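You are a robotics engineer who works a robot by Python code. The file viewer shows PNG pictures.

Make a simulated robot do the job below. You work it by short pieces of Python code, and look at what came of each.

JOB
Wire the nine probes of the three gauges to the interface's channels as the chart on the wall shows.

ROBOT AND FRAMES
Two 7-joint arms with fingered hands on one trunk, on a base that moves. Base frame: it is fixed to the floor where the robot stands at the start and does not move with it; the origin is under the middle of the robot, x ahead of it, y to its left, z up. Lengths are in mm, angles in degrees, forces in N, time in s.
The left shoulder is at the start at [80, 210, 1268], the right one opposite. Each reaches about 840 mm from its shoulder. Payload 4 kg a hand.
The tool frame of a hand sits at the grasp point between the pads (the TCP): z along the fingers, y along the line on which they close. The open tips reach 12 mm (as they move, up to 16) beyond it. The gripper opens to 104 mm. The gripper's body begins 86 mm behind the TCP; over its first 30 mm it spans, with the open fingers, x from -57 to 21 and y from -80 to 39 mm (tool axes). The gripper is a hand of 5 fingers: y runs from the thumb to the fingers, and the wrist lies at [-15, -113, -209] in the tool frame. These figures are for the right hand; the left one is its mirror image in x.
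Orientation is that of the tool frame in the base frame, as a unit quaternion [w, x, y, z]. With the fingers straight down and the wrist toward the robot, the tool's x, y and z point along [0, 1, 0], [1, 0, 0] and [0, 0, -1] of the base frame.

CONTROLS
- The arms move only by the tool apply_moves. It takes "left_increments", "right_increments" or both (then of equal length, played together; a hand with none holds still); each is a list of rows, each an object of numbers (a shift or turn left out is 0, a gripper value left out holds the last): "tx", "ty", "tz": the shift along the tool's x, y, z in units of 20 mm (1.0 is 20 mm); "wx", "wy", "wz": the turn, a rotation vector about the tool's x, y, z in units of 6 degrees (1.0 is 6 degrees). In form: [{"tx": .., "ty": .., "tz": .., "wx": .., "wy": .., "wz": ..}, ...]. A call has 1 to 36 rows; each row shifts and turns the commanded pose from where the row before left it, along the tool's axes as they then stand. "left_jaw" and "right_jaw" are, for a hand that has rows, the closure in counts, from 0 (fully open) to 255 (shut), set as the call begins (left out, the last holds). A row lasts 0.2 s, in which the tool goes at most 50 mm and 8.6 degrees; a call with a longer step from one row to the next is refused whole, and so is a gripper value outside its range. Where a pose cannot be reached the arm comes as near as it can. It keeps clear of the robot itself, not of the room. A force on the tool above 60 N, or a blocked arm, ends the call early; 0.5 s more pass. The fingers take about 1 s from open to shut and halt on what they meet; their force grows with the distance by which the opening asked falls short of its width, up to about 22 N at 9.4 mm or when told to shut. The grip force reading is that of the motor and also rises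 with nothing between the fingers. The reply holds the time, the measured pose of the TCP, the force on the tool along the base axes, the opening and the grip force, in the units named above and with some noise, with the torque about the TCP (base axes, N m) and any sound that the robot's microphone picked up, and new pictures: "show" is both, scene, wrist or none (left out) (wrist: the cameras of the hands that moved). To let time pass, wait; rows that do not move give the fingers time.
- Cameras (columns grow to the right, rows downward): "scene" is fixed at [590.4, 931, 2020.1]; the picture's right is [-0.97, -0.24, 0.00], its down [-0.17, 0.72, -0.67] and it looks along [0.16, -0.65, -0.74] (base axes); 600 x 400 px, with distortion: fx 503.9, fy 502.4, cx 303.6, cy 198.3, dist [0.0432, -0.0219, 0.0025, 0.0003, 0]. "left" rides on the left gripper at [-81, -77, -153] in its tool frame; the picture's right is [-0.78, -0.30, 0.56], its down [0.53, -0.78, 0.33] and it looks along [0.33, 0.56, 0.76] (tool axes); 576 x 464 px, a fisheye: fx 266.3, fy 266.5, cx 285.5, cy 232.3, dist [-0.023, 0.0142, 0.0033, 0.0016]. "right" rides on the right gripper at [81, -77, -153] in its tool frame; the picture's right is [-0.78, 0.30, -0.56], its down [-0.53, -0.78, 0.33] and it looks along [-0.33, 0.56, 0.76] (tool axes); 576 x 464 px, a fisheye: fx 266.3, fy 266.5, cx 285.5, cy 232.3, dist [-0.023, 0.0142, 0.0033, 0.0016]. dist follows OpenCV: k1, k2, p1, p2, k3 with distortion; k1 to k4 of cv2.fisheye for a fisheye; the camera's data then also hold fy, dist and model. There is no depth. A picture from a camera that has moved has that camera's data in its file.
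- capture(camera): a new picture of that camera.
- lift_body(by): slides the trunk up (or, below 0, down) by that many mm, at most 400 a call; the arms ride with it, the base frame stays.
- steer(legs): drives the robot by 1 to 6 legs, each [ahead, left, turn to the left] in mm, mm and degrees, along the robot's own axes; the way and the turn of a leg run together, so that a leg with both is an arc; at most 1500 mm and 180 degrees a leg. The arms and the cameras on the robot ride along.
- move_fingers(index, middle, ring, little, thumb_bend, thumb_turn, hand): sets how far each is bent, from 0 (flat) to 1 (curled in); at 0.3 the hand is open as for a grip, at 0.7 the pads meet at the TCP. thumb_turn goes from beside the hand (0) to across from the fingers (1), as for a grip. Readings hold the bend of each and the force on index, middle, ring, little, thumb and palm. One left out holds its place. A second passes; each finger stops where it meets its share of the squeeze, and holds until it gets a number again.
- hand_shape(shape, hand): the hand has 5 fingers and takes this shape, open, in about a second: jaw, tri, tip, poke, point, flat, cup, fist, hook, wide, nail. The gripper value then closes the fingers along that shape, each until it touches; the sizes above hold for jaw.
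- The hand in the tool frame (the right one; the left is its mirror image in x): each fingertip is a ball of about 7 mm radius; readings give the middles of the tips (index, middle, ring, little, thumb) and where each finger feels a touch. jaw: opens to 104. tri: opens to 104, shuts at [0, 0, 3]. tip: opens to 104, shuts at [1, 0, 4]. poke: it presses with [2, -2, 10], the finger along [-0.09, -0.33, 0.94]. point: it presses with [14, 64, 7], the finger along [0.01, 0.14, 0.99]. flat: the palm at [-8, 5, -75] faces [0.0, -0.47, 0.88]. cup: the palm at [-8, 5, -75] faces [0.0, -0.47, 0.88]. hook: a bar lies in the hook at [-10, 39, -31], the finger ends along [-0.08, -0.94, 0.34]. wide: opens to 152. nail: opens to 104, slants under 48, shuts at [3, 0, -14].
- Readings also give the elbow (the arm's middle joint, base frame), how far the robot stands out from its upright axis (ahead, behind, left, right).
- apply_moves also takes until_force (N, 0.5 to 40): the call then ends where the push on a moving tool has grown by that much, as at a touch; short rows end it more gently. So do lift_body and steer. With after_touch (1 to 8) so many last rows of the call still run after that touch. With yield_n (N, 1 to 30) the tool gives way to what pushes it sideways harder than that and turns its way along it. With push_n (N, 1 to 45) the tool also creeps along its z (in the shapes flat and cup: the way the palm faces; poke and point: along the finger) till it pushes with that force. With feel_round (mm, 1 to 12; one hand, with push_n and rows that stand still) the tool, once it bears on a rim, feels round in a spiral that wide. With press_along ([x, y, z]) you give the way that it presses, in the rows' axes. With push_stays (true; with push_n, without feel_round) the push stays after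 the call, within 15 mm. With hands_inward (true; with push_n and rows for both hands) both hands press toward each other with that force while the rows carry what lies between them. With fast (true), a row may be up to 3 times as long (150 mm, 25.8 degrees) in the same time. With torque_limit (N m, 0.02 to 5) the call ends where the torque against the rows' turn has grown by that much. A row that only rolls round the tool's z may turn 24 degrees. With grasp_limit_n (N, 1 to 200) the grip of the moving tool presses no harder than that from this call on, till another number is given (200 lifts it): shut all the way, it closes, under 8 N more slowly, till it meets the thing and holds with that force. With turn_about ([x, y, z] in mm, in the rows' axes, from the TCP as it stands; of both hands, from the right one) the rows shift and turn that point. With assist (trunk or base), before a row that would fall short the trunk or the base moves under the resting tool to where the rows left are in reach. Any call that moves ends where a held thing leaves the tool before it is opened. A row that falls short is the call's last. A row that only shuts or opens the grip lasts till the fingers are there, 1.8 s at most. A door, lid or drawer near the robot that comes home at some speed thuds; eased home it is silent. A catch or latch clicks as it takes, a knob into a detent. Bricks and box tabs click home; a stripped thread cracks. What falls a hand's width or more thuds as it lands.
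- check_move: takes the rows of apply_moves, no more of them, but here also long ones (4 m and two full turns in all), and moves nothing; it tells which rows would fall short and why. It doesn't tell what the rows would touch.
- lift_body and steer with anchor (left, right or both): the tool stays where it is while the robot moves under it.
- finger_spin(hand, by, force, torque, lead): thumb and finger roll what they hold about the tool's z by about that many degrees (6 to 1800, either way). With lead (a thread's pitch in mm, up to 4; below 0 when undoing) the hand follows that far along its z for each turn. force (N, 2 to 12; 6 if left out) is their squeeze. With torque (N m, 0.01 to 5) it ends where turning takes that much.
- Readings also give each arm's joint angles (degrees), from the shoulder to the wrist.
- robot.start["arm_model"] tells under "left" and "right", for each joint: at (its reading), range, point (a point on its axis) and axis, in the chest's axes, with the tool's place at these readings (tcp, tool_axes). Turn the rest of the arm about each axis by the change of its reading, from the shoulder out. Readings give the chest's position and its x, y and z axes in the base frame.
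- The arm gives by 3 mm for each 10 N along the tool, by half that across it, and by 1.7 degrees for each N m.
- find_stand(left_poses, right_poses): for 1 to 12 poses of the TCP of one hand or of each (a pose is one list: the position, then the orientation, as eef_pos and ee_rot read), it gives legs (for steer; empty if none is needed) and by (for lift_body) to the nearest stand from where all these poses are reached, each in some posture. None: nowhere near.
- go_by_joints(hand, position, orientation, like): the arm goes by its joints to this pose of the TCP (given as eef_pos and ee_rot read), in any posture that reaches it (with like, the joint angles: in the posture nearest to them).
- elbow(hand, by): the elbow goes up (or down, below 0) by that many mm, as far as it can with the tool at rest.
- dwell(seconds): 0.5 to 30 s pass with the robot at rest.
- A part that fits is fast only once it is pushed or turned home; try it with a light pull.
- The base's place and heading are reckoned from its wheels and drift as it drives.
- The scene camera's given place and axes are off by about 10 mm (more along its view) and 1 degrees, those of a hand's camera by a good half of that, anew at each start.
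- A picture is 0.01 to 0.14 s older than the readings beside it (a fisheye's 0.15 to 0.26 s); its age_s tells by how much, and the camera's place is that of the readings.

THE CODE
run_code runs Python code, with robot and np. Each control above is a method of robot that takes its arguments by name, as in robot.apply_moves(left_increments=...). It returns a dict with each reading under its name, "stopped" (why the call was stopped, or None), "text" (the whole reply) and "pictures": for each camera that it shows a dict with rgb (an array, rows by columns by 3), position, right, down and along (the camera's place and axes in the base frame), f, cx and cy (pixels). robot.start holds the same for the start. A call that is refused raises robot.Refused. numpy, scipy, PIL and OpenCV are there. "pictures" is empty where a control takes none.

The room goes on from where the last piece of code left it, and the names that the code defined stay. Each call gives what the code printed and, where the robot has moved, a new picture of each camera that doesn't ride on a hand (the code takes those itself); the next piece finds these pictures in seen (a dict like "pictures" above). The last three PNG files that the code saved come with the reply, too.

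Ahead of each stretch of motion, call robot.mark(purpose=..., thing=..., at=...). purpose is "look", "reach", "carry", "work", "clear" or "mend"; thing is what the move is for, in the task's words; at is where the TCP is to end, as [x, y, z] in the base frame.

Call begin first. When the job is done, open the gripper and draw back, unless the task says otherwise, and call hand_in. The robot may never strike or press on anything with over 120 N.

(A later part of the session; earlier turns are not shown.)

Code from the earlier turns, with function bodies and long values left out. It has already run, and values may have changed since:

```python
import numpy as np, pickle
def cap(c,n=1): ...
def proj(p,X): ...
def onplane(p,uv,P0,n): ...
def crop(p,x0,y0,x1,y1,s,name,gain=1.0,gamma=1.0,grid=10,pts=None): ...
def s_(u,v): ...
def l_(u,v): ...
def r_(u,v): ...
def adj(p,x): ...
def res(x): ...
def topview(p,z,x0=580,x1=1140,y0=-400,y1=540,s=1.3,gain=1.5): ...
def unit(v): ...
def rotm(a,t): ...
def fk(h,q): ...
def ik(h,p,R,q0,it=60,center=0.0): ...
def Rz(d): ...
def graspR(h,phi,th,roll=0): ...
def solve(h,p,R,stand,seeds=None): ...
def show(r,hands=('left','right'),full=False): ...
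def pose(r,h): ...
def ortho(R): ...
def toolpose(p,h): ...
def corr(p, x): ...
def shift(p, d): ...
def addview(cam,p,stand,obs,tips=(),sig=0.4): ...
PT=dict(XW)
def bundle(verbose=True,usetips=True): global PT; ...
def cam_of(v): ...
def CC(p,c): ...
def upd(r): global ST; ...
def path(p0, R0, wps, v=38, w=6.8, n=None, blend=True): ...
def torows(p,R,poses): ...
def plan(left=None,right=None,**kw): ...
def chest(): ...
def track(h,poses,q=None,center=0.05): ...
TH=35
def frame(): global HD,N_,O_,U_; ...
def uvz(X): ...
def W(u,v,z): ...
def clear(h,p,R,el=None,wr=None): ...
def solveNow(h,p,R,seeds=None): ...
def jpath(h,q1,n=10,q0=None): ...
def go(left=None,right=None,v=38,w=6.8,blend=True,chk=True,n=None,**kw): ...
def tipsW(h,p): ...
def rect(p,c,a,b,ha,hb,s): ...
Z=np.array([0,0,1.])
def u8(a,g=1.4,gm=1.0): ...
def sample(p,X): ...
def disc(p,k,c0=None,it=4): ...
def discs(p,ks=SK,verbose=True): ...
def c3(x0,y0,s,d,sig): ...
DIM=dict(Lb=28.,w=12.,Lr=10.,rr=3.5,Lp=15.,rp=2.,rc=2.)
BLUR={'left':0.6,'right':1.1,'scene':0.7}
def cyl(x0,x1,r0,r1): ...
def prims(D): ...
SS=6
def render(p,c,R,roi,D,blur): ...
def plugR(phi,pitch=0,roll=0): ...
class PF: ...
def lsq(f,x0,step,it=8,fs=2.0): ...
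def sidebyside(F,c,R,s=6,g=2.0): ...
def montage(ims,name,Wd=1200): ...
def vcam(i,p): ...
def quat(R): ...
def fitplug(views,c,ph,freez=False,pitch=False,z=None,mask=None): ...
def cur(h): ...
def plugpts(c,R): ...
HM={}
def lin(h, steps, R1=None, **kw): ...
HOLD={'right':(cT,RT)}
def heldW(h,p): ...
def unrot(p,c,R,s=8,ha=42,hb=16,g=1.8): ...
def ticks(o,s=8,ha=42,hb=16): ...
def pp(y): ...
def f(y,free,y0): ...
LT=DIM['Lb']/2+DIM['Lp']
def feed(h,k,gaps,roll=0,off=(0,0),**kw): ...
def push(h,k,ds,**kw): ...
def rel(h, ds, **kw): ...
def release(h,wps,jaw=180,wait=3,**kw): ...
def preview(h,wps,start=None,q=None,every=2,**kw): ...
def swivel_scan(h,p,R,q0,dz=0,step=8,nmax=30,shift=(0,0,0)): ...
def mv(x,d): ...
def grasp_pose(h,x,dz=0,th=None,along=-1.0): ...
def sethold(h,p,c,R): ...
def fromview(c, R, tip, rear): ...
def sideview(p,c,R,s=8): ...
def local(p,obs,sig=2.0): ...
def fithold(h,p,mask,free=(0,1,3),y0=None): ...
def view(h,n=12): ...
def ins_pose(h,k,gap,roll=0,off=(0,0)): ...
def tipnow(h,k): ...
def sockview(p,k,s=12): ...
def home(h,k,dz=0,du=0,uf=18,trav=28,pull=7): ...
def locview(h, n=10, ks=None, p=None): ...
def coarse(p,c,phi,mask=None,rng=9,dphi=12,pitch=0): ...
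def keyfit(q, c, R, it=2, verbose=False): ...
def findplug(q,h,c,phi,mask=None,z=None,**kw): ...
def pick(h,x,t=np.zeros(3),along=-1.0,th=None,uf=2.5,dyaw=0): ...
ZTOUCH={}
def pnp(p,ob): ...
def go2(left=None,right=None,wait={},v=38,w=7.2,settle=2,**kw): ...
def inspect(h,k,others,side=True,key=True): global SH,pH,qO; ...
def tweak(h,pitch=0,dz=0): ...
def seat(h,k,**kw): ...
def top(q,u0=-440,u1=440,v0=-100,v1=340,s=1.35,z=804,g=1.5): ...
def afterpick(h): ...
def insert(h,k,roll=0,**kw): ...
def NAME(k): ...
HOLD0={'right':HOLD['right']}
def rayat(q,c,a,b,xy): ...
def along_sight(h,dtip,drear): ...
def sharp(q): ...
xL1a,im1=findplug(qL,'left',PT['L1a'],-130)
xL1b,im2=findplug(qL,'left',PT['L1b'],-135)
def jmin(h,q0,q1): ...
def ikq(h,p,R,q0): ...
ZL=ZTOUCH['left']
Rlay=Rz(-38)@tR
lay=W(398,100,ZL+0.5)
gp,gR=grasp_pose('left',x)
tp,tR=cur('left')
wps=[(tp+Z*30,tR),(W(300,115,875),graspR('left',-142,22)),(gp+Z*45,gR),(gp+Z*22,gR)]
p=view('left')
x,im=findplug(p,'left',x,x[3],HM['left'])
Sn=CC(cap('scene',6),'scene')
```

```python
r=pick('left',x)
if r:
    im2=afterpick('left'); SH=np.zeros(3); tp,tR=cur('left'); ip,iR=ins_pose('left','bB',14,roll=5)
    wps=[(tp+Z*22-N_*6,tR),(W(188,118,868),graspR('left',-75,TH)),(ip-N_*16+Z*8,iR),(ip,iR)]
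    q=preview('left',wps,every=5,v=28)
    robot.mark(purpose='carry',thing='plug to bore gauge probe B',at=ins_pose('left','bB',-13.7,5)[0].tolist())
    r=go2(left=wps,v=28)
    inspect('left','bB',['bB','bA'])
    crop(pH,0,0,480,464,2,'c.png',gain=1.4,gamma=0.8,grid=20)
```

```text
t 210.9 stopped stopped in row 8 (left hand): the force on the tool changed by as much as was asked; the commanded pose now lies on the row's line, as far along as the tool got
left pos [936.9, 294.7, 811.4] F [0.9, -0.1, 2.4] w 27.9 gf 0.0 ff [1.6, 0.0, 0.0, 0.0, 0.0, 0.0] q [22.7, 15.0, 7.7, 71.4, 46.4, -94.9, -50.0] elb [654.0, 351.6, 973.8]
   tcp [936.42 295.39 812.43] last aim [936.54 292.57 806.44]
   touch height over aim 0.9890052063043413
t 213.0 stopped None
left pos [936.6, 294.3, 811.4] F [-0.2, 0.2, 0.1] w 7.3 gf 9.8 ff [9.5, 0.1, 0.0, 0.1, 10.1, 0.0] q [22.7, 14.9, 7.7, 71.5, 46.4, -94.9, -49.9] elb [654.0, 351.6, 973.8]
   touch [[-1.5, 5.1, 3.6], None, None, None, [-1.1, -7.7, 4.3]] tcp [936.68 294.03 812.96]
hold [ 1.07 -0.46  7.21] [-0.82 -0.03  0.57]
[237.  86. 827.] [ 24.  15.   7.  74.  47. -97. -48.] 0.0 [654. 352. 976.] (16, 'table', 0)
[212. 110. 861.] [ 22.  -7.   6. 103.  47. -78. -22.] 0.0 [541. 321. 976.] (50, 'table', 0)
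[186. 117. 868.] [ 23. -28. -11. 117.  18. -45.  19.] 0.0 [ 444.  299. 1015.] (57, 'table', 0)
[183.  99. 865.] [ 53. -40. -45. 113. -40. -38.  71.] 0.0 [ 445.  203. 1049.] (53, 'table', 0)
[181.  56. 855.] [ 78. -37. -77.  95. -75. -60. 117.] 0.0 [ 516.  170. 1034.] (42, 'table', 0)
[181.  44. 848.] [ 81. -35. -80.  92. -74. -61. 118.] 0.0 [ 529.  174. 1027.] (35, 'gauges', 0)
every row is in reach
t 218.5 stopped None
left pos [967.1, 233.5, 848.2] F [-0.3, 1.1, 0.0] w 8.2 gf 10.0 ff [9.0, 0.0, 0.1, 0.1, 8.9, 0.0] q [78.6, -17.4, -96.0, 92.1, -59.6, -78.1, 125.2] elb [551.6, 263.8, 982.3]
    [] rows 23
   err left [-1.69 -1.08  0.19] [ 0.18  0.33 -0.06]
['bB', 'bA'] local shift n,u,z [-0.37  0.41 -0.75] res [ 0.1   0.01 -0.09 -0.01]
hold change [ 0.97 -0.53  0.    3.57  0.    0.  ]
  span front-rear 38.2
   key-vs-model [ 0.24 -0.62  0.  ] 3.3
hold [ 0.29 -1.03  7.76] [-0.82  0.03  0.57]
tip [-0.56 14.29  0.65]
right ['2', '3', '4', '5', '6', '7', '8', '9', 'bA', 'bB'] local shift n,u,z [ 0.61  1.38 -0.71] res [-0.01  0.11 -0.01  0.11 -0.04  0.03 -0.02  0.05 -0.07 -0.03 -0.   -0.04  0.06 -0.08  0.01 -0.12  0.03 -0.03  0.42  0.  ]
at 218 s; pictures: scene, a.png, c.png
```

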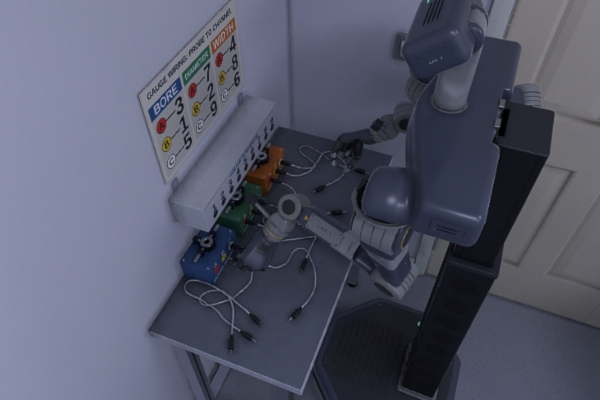

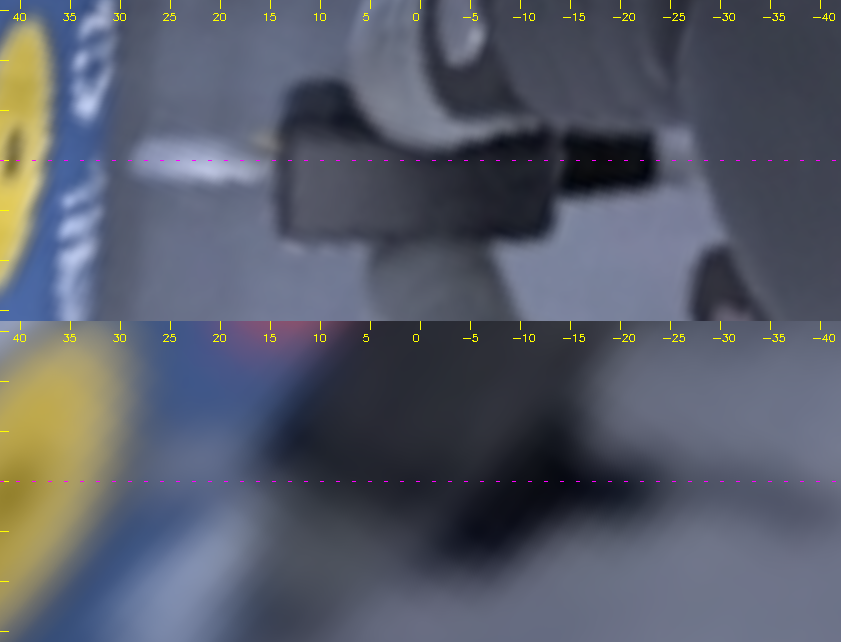

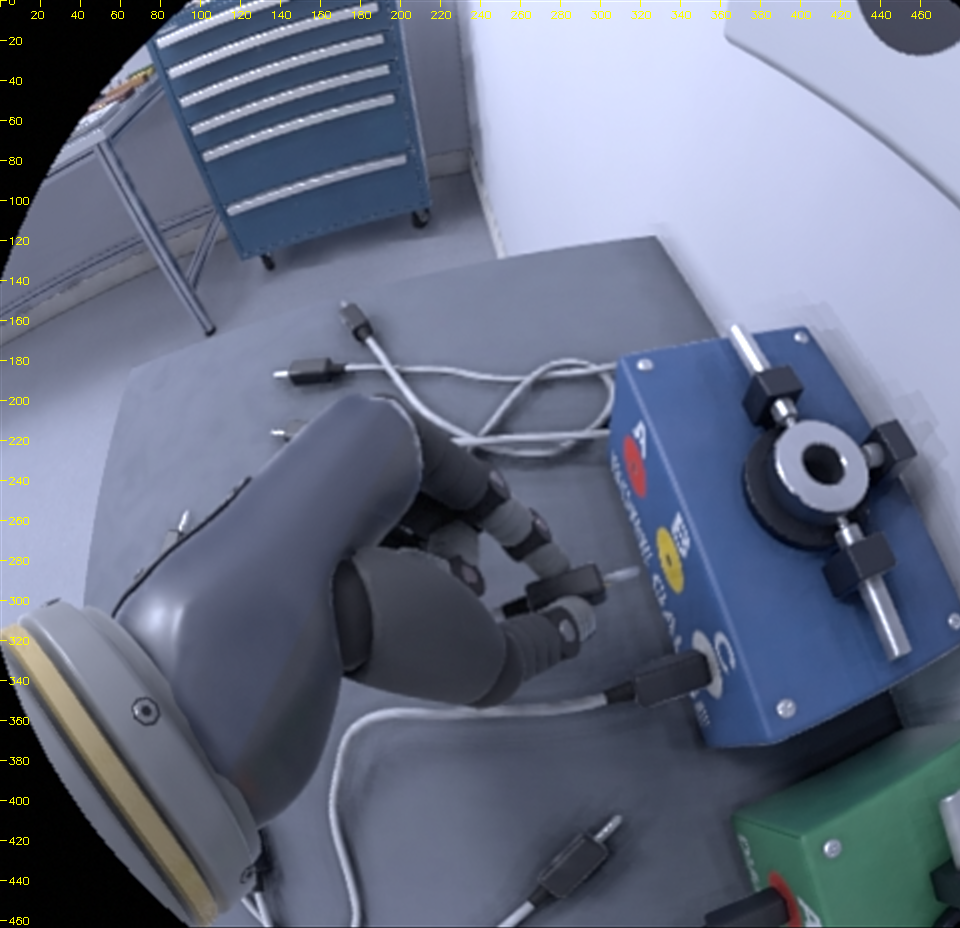

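```python
ok=insert('left','bB',5)
print(ok)
import inspect as _ins
```

```text
t 220.3 stopped stopped in row 7 (left hand): the force on the tool changed by as much as was asked; the commanded pose now lies on the row's line, as far along as the tool got
left pos [981.5, 234.9, 848.8] F [0.1, 1.0, -0.6] w 8.9 gf 13.6 ff [10.9, 0.0, 0.0, 0.0, 11.2, 0.0] q [81.1, -16.7, -96.6, 91.8, -57.8, -74.2, 121.9] elb [557.3, 266.0, 980.8]
   tcp [980.23 233.96 848.42] last aim [986.22 233.33 847.58]
   tip (u,gap,z) [0.32 0.73 0.68] F n,u,z [-0.02  1.   -0.6 ] []
NOT IN
False
at 222 s; pictures: scene, a.png
```

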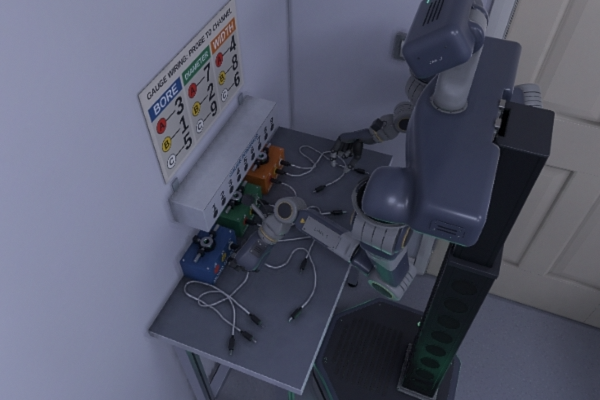

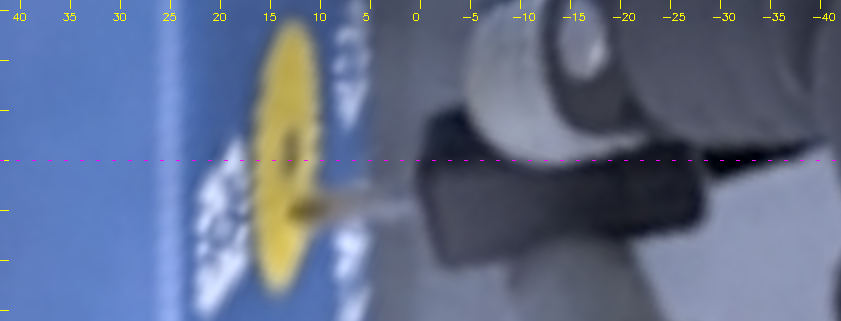

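```python
import dis
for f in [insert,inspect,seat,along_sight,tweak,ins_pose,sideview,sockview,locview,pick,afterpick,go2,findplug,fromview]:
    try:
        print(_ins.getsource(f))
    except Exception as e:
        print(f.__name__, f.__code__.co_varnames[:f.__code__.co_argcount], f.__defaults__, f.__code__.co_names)
print(SH,HOLD,pH)
q=view('left')
from PIL import Image
Image.fromarray(q['rgb']).resize((1152,928),Image.LANCZOS).save('b.png')
q2=view('right')
Image.fromarray(q2['rgb']).resize((1152,928),Image.LANCZOS).save('c.png')
```

```text
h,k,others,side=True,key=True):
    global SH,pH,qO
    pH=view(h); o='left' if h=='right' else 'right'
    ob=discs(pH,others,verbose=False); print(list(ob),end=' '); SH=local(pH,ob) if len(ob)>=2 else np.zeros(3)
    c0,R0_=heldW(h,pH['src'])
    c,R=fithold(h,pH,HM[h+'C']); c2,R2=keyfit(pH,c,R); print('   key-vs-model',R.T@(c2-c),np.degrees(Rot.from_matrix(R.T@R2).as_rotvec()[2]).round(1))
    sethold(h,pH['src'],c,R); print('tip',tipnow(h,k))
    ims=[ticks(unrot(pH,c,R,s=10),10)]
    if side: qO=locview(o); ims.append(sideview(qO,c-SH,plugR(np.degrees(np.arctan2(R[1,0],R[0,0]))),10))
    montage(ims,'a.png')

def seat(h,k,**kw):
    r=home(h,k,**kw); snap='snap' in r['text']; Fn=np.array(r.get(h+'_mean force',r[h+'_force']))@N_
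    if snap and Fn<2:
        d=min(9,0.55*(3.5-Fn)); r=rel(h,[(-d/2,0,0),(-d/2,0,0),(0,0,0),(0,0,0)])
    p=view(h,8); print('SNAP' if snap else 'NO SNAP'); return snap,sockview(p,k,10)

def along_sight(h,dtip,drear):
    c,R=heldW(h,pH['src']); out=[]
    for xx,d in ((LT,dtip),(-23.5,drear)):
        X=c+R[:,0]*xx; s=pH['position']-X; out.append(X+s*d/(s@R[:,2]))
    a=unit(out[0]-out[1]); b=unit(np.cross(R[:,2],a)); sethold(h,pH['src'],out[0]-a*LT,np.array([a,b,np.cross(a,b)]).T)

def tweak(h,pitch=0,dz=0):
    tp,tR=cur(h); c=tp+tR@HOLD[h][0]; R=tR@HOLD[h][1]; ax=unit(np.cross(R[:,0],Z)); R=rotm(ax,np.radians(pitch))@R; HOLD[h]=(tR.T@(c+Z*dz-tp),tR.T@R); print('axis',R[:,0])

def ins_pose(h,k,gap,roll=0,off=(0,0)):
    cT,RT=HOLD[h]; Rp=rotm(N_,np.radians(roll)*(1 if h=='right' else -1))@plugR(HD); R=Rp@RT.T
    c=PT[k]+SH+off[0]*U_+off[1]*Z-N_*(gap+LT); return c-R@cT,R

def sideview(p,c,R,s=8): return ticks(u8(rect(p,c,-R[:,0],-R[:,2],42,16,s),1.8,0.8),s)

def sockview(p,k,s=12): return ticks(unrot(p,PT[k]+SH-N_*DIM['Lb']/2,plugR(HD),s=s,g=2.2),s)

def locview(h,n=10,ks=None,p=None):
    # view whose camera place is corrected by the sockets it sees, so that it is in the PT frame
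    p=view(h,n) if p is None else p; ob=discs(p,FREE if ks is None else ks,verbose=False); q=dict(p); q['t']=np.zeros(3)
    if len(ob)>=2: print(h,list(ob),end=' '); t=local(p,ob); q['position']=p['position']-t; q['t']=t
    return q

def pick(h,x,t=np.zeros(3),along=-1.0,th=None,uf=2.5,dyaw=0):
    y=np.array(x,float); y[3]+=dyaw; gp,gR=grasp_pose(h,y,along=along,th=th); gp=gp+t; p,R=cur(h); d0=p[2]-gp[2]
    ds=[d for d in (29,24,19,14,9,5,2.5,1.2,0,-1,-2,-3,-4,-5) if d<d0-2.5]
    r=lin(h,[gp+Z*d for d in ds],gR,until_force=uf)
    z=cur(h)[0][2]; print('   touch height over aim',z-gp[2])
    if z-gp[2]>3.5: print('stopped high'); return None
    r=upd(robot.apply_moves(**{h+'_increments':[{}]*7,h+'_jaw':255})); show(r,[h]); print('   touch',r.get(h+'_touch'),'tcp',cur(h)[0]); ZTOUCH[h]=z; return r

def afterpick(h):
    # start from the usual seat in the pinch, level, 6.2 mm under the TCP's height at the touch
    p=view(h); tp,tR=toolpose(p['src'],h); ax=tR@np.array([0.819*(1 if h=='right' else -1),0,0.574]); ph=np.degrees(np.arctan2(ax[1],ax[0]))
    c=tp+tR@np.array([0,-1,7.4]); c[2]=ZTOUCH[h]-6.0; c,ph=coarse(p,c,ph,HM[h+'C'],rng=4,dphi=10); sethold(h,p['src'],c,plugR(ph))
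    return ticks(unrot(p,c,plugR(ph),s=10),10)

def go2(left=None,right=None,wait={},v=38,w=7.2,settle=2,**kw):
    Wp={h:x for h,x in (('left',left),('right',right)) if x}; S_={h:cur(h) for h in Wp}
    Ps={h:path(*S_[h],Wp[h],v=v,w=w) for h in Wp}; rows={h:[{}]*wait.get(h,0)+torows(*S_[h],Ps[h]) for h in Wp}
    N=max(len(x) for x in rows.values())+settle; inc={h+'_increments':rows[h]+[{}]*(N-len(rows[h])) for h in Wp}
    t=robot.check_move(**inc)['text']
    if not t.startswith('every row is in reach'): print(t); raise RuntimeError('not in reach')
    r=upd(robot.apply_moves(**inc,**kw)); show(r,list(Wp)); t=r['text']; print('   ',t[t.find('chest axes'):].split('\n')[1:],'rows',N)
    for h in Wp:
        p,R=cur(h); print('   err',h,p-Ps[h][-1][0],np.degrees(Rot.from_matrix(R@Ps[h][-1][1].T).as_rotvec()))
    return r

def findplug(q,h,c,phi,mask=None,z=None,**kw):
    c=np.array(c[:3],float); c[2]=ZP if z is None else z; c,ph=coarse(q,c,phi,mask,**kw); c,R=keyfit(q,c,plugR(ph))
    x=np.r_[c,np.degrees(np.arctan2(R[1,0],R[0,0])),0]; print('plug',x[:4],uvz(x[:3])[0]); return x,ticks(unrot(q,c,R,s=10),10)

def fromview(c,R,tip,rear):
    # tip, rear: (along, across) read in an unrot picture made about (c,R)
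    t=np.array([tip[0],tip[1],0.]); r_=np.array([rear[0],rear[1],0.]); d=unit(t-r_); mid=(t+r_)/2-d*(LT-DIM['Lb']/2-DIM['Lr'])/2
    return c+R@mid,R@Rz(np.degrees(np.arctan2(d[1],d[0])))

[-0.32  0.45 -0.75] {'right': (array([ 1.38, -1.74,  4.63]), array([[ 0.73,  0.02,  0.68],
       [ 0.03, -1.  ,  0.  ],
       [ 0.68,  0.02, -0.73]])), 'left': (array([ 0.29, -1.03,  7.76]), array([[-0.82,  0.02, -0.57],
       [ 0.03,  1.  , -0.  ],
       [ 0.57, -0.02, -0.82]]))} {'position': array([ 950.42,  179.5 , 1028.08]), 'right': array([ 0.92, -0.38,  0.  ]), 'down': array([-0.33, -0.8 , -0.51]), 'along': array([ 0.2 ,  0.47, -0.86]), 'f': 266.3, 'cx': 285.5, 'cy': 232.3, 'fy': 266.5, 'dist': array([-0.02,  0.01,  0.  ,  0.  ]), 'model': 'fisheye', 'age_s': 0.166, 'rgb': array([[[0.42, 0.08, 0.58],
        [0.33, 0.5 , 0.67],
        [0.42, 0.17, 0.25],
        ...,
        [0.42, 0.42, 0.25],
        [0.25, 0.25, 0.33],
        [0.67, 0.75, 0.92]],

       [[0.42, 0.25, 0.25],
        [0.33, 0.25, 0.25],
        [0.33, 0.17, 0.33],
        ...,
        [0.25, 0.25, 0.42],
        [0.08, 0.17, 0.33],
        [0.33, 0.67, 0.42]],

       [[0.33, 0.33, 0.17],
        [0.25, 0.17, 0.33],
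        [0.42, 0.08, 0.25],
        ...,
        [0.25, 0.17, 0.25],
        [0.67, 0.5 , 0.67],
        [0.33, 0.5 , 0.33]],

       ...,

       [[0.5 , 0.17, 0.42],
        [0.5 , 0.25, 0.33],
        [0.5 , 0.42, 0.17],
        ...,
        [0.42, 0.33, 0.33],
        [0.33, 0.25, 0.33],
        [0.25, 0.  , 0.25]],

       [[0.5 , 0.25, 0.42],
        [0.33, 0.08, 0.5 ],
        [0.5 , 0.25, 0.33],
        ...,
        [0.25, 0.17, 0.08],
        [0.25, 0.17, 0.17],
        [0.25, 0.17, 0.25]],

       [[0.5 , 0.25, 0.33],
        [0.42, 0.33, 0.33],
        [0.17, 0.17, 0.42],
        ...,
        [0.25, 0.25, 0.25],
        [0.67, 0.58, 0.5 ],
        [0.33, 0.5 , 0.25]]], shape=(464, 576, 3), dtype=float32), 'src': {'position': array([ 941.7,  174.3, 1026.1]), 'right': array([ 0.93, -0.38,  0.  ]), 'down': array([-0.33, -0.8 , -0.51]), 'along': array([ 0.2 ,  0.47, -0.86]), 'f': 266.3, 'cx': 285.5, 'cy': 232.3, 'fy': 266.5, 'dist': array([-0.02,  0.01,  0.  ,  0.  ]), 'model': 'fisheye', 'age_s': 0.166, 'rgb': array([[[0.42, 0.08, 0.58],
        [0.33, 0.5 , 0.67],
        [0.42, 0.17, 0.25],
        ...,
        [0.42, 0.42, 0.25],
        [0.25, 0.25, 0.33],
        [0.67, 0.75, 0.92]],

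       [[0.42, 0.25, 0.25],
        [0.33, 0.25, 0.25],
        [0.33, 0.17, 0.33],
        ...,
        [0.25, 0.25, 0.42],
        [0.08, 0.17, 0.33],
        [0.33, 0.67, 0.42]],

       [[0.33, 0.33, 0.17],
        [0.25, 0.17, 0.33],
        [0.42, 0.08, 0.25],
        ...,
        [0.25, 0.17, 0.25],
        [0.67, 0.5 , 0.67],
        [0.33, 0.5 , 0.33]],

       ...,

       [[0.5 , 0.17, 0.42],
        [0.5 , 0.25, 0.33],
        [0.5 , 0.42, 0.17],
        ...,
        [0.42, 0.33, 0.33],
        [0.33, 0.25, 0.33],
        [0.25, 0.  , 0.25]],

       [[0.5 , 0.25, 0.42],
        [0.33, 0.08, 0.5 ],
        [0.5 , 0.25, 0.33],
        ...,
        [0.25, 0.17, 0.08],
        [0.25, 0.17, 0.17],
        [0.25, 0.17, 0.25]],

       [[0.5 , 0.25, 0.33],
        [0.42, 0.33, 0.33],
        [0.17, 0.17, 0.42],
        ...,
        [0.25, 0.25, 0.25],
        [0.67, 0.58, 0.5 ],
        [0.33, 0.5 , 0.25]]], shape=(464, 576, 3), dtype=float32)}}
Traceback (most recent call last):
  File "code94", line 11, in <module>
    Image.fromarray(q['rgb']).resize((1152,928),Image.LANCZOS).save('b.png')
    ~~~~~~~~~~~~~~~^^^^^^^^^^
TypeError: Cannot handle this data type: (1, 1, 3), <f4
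at 222 s; pictures: none, as the robot has not moved
```

```python
q=view('left'); q2=view('right')
Image.fromarray(np.asarray(u8(q['rgb'],1.5,0.8))).resize((1152,928),Image.LANCZOS).save('b.png')
Image.fromarray(np.asarray(u8(q2['rgb'],1.5,0.8))).resize((1152,928),Image.LANCZOS).save('c.png')
```

```text
at 222 s; pictures: b.png, c.png
```

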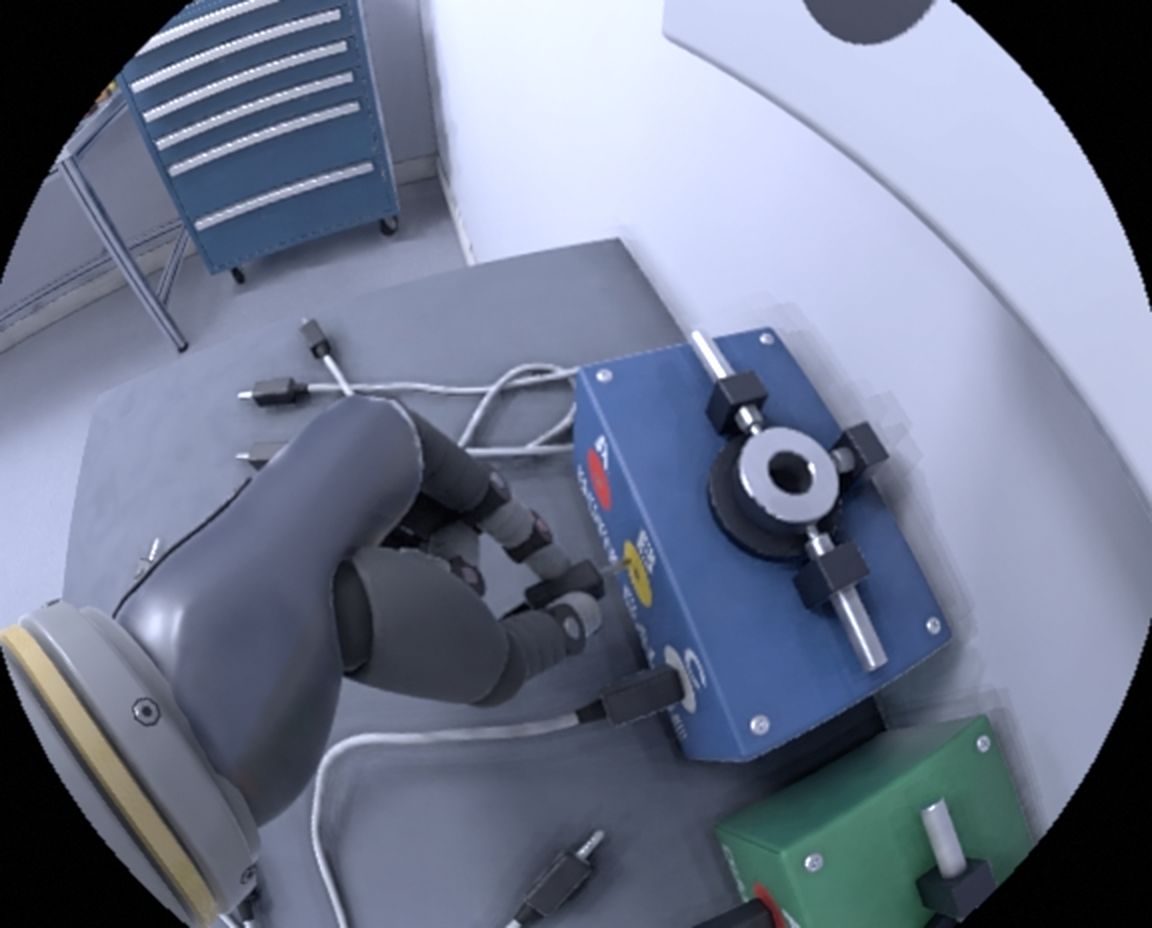

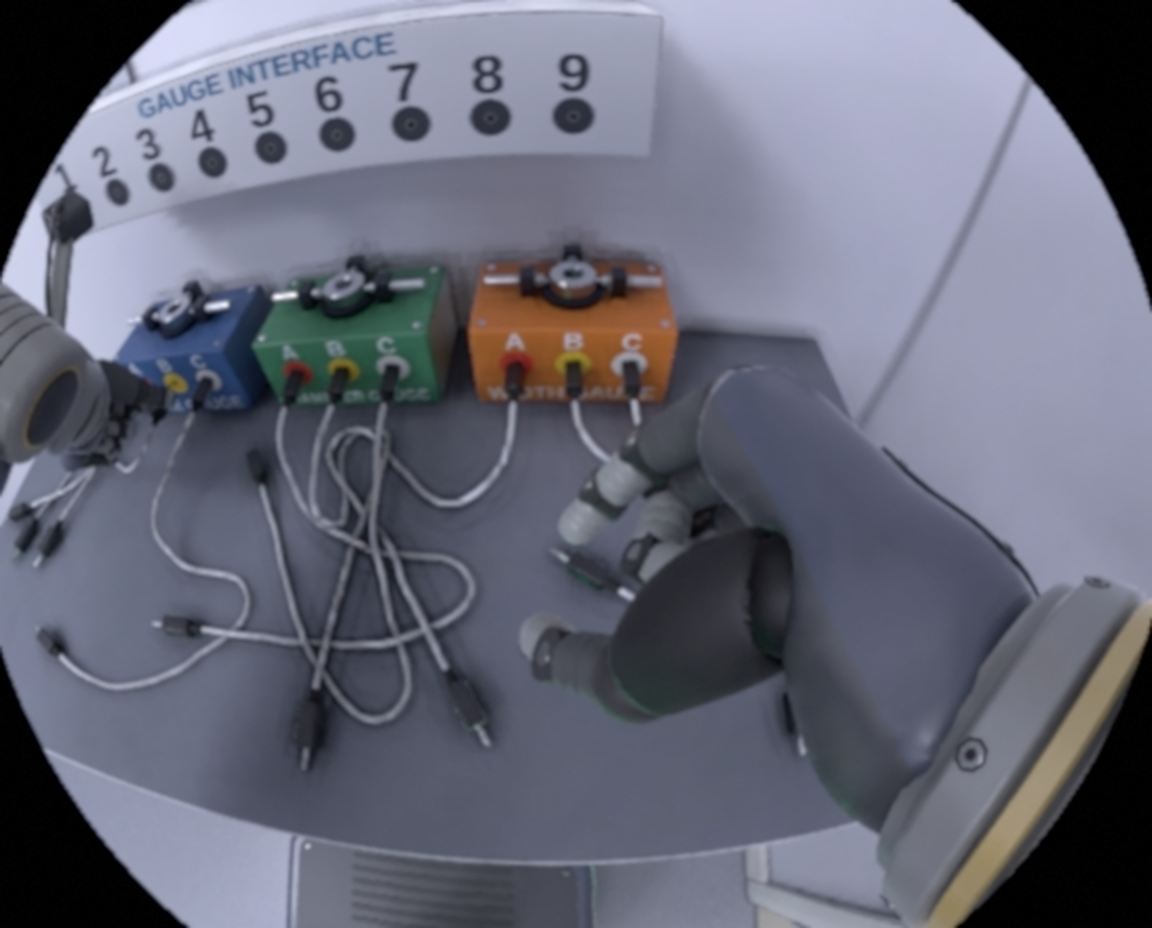

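```python
q=view('left',16); c,R=heldW('left',q['src']); print(c,R[:,0],uvz(c))
ob=discs(q,['bA','bB'],verbose=True)
qO2=locview('right',16)
c0,R0=heldW('left',pH['src'])
ims=[ticks(unrot(pH,c0,R0,s=10,g=2.2),10),ticks(unrot(q,c,R,s=10,g=2.2),10),sideview(qO,c0-SH,plugR(HD),10),sideview(qO2,c-SH,plugR(HD),10)]
montage(ims,'a.png')
uv=proj(q,c)[0]; crop(q,uv[0]-45,uv[1]-45,uv[0]+55,uv[1]+35,10,'b.png',gain=2.0,gamma=0.8,pts=proj(q,np.array([c+R[:,0]*LT,c,PT['bB']+SH])))
uv=proj(qO2,c)[0]; crop(qO2,uv[0]-35,uv[1]-30,uv[0]+45,uv[1]+40,12,'c.png',gain=2.0,gamma=0.8,pts=proj(qO2,np.array([c+R[:,0]*LT,c,PT['bB']])))
```

```text
[984.17 232.16 842.03] [ 0.99 -0.12 -0.  ] [[181.08  27.94 842.03]]
bA [ 0.44  0.   -1.98] R 12.5 res 0.27 n 48 True
bB [ 0.45 -0.   -2.41] R 13.0 res 0.18 n 48 True
right ['2', '3', '4', '5', '6', '7', '8', '9', 'bB'] local shift n,u,z [ 0.9   0.73 -0.96] res [ 0.02  0.17 -0.04  0.11  0.01  0.03 -0.02  0.07 -0.06 -0.03 -0.03 -0.05  0.05 -0.1   0.03 -0.15  0.28 -0.04]
at 222 s; pictures: a.png, b.png, c.png
```

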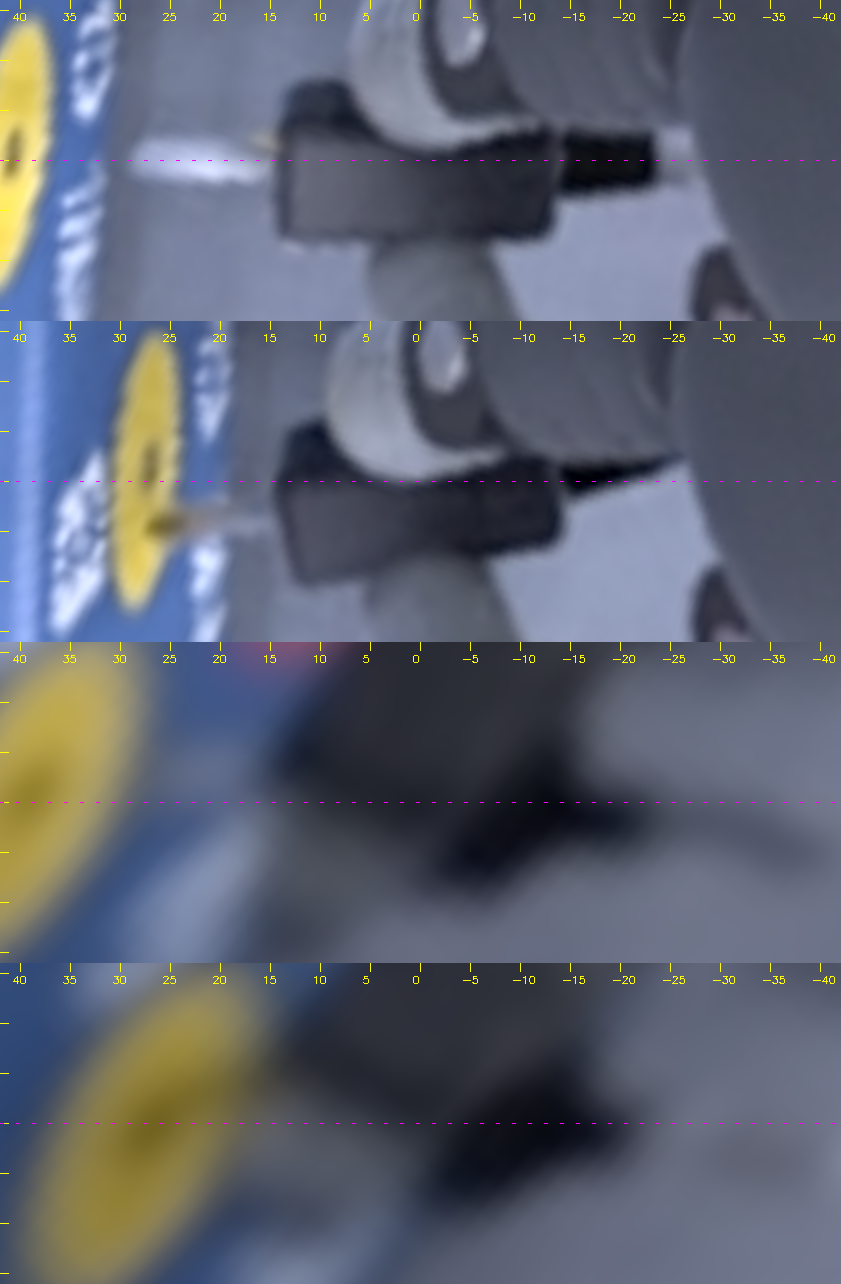

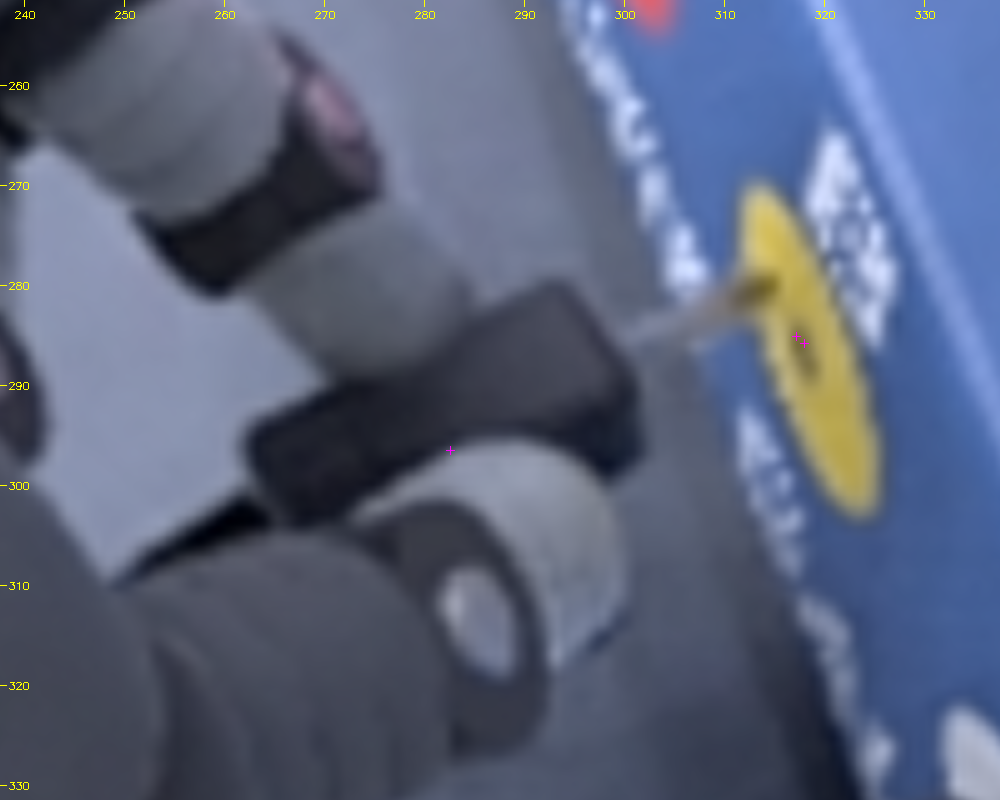

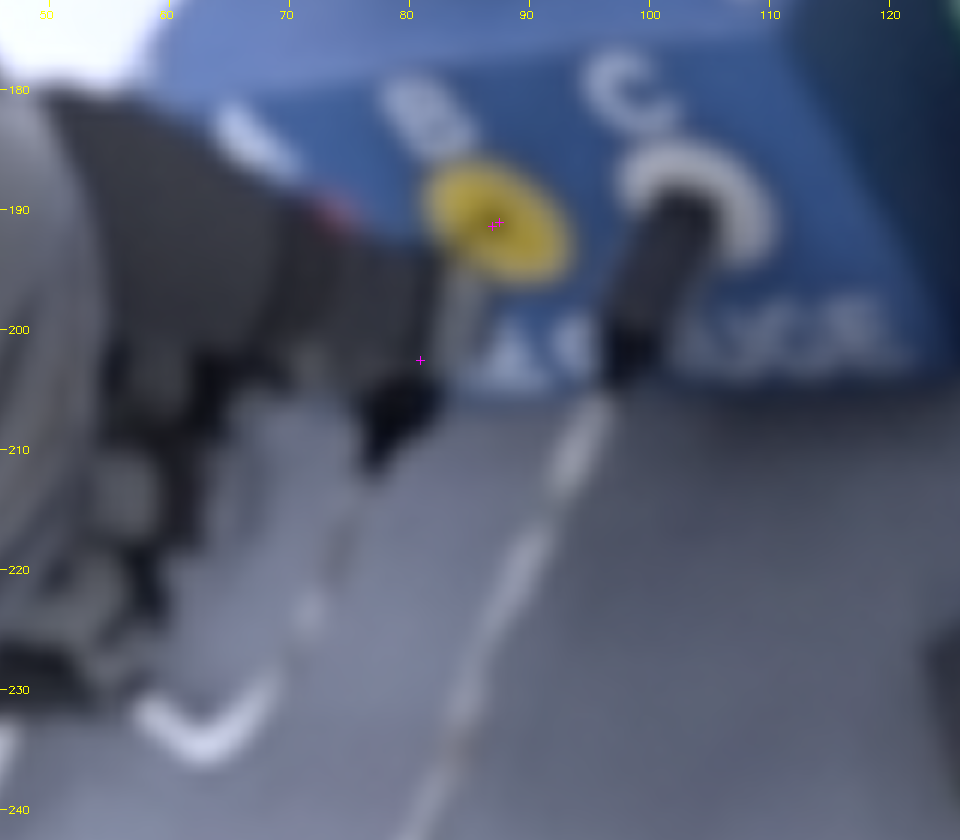

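```python
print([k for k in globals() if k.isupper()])
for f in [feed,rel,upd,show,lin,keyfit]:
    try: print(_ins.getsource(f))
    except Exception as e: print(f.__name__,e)
qT=q; qOT=qO2
robot.mark(purpose='mend',thing='draw the plug back from BORE socket B to aim it anew',at=(cur('left')[0]-N_*12).tolist())
r=rel('left',[(-4,0,0),(-5,0,0),(-3,0,0),(0,0,0),(0,0,0),(0,0,0)])
print(r['text'])
q=view('left',16); c,R=heldW('left',q['src']); qO2=locview('right',24)
ims=[ticks(unrot(q,c,R,s=10,g=2.2),10),sideview(qO2,c-SH,plugR(HD),10)]
montage(ims,'a.png')
uv=proj(qO2,c)[0]; crop(qO2,uv[0]-25,uv[1]-30,uv[0]+35,uv[1]+20,16,'c.png',gain=2.0,gamma=0.8,pts=proj(qO2,np.array([c+R[:,0]*LT,c,PT['bB']])))
```

```text
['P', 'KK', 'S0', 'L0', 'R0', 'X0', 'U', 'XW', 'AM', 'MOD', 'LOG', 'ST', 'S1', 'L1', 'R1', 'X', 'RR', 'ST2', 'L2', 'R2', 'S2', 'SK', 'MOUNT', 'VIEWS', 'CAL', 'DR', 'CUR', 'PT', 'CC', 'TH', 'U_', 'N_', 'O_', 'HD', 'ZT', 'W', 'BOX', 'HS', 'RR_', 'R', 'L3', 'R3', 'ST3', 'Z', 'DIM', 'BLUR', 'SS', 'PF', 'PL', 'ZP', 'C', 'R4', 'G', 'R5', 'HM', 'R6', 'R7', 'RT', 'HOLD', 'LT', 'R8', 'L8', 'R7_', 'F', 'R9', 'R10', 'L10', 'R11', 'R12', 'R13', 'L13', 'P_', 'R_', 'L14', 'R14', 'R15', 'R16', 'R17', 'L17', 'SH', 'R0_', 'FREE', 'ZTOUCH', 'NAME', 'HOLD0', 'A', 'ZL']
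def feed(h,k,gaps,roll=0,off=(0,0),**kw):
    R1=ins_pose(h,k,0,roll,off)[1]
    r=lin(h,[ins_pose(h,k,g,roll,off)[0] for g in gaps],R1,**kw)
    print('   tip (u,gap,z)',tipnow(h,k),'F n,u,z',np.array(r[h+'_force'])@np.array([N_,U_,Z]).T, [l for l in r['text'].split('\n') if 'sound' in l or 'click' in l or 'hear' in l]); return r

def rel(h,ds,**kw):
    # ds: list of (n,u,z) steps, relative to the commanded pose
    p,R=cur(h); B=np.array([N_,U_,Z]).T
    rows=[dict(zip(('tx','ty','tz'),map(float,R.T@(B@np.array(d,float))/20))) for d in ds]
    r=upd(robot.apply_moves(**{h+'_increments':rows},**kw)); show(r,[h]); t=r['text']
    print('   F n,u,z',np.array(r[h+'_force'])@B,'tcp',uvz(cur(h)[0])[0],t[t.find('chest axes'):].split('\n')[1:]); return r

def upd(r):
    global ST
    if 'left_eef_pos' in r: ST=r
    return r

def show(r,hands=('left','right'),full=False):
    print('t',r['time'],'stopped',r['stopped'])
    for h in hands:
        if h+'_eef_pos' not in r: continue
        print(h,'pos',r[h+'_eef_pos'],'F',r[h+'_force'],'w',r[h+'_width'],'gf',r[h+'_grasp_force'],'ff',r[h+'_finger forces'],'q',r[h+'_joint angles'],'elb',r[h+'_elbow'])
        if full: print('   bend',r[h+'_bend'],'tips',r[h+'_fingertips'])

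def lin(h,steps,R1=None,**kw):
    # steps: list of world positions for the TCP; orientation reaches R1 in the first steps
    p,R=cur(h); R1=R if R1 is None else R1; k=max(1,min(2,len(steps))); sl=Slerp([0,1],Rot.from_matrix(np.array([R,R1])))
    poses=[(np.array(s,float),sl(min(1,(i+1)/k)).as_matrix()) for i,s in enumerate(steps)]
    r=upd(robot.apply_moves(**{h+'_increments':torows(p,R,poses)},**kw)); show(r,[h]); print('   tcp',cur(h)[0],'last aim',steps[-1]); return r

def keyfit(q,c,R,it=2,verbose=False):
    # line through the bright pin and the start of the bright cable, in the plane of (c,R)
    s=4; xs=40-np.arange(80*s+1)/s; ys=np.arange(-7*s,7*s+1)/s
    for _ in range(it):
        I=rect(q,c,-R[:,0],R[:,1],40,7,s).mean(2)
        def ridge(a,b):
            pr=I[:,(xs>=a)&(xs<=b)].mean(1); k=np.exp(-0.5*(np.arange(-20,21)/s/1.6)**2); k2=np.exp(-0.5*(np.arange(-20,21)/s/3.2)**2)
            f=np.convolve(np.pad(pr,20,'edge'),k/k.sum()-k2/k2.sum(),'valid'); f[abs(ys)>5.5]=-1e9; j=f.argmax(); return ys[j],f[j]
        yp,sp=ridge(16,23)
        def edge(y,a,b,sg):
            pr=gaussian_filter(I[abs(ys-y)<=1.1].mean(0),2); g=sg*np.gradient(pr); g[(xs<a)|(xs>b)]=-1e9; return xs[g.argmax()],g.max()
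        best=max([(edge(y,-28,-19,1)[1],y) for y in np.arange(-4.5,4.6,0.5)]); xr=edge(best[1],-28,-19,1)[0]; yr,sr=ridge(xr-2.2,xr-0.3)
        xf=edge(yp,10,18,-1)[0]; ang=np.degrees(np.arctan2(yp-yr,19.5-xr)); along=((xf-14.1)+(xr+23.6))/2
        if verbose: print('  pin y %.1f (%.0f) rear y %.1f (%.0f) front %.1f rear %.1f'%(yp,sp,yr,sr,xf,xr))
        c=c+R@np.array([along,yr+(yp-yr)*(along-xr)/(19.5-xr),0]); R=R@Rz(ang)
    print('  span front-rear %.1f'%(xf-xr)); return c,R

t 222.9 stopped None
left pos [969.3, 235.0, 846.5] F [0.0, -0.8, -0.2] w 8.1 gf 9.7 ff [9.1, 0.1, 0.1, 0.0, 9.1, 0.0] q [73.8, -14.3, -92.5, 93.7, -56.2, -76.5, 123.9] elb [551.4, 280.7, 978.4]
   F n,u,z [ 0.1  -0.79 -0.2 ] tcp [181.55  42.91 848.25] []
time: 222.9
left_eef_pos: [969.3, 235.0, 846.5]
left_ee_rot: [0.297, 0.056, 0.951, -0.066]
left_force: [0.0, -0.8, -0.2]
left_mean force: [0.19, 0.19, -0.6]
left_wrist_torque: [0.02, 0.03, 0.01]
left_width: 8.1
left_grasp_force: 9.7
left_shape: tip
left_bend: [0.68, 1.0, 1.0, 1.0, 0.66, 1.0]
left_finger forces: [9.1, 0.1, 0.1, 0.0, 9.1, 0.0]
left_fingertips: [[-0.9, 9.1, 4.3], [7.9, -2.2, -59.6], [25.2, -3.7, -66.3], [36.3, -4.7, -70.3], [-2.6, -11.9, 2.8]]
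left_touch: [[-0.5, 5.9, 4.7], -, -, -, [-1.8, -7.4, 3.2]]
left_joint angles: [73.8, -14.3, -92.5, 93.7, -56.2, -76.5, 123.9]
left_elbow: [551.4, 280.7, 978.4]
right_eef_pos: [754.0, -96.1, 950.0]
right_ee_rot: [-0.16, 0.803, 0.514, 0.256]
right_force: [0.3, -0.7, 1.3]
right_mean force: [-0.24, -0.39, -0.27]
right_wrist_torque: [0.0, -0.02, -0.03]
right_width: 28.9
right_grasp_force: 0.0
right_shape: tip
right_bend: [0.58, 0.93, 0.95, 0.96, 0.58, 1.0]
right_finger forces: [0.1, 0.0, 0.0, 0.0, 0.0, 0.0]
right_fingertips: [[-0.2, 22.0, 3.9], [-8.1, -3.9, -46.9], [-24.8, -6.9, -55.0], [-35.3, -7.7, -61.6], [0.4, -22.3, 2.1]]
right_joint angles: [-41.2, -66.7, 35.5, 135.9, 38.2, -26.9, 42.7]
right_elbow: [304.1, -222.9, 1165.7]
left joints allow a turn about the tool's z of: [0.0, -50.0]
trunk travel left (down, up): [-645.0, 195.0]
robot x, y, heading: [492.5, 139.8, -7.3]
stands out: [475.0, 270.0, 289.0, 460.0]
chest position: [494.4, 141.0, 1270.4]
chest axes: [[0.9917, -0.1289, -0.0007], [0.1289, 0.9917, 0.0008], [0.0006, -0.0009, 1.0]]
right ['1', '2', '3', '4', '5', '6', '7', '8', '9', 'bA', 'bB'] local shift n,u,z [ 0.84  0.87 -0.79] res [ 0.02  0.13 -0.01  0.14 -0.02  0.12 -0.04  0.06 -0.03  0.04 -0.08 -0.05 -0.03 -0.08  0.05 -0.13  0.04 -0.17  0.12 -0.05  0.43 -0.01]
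at 223 s; pictures: scene, a.png, c.png
```

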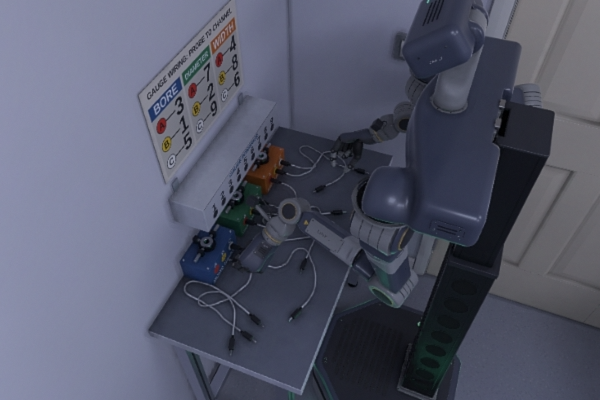

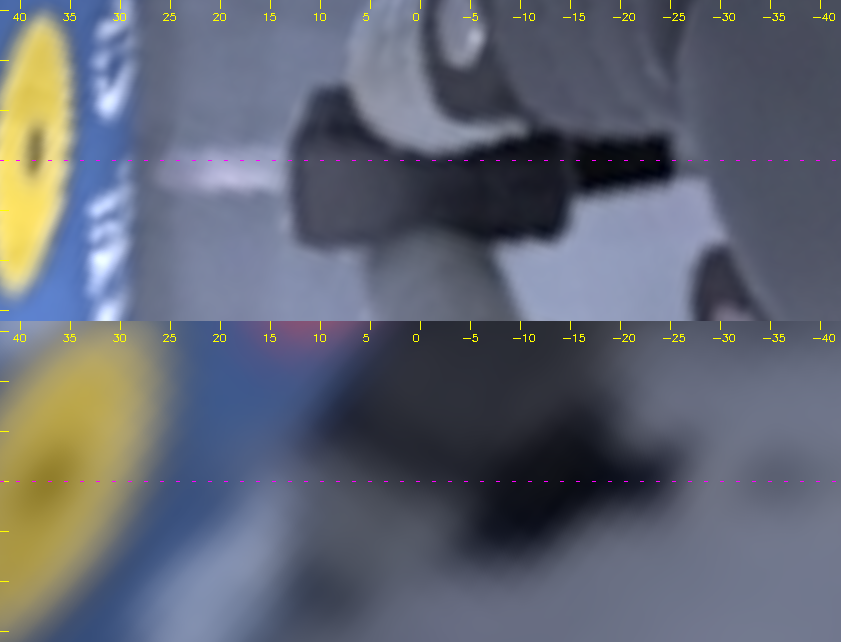

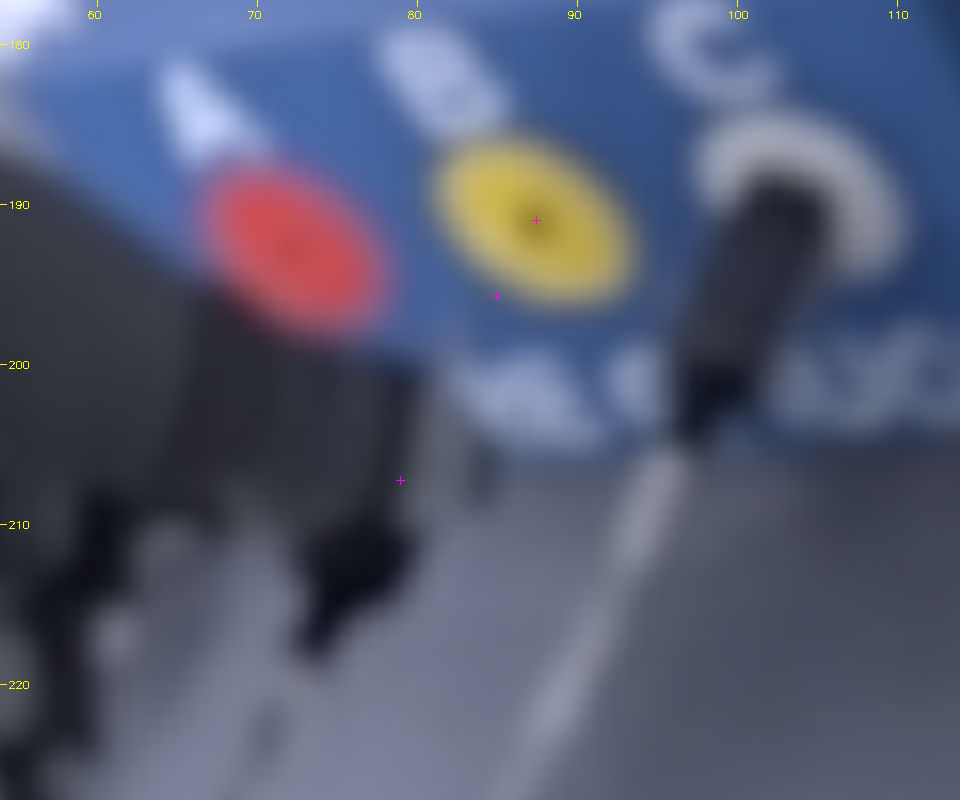

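```python
print(DIM,BLUR,SS,HOLD0)
print([n for n in dir(PF) if not n.startswith('__')])
qB=q
for nm,p in (('before',pH),('now',qB)):
    for y0 in ([0,0,0,0,0,0],[-1,0,0,0,6,0],[-1,0,0,0,-6,0]):
        print(nm,end=' '); c_,R_2=fithold('left',p,HM['leftC'],free=(0,1,3,4),y0=y0); print('   axis',R_2[:,0])
```

```text
{'Lb': 26.6, 'w': 10.7, 'Lr': 10.2, 'rr': 3.4, 'Lp': 13.7, 'rp': 1.9, 'rc': 1.9} {'left': 0.6, 'right': 1.1, 'scene': 0.7} 6 {'right': (array([-0.7, -1. ,  7.2]), array([[ 0.82, -0.03,  0.57],
       [-0.03, -1.  , -0.01],
       [ 0.57, -0.01, -0.82]])), 'left': (array([ 0.7, -1. ,  7.2]), array([[-0.82, -0.03, -0.57],
       [-0.03,  1.  , -0.01],
       [ 0.57,  0.01, -0.82]]))}
['res']
before hold change [-0.02 -0.    0.    0.38 -0.82  0.  ]
   axis [ 1.   -0.06 -0.03]
before hold change [-0.02 -0.01  0.    0.46 -0.91  0.  ]
   axis [ 1.   -0.05 -0.03]
before hold change [-0.03 -0.01  0.    0.42 -0.84  0.  ]
   axis [ 1.   -0.05 -0.03]
now hold change [ -1.67   0.33   0.     7.98 -14.86   0.  ]
   axis [ 0.96 -0.   -0.27]
now hold change [ -1.58   0.36   0.     8.72 -16.7    0.  ]
   axis [ 0.95  0.01 -0.3 ]
now hold change [ -1.67   0.33   0.     8.02 -14.95   0.  ]
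   axis [ 0.96 -0.   -0.27]
at 223 s; pictures: none, as the robot has not moved
```

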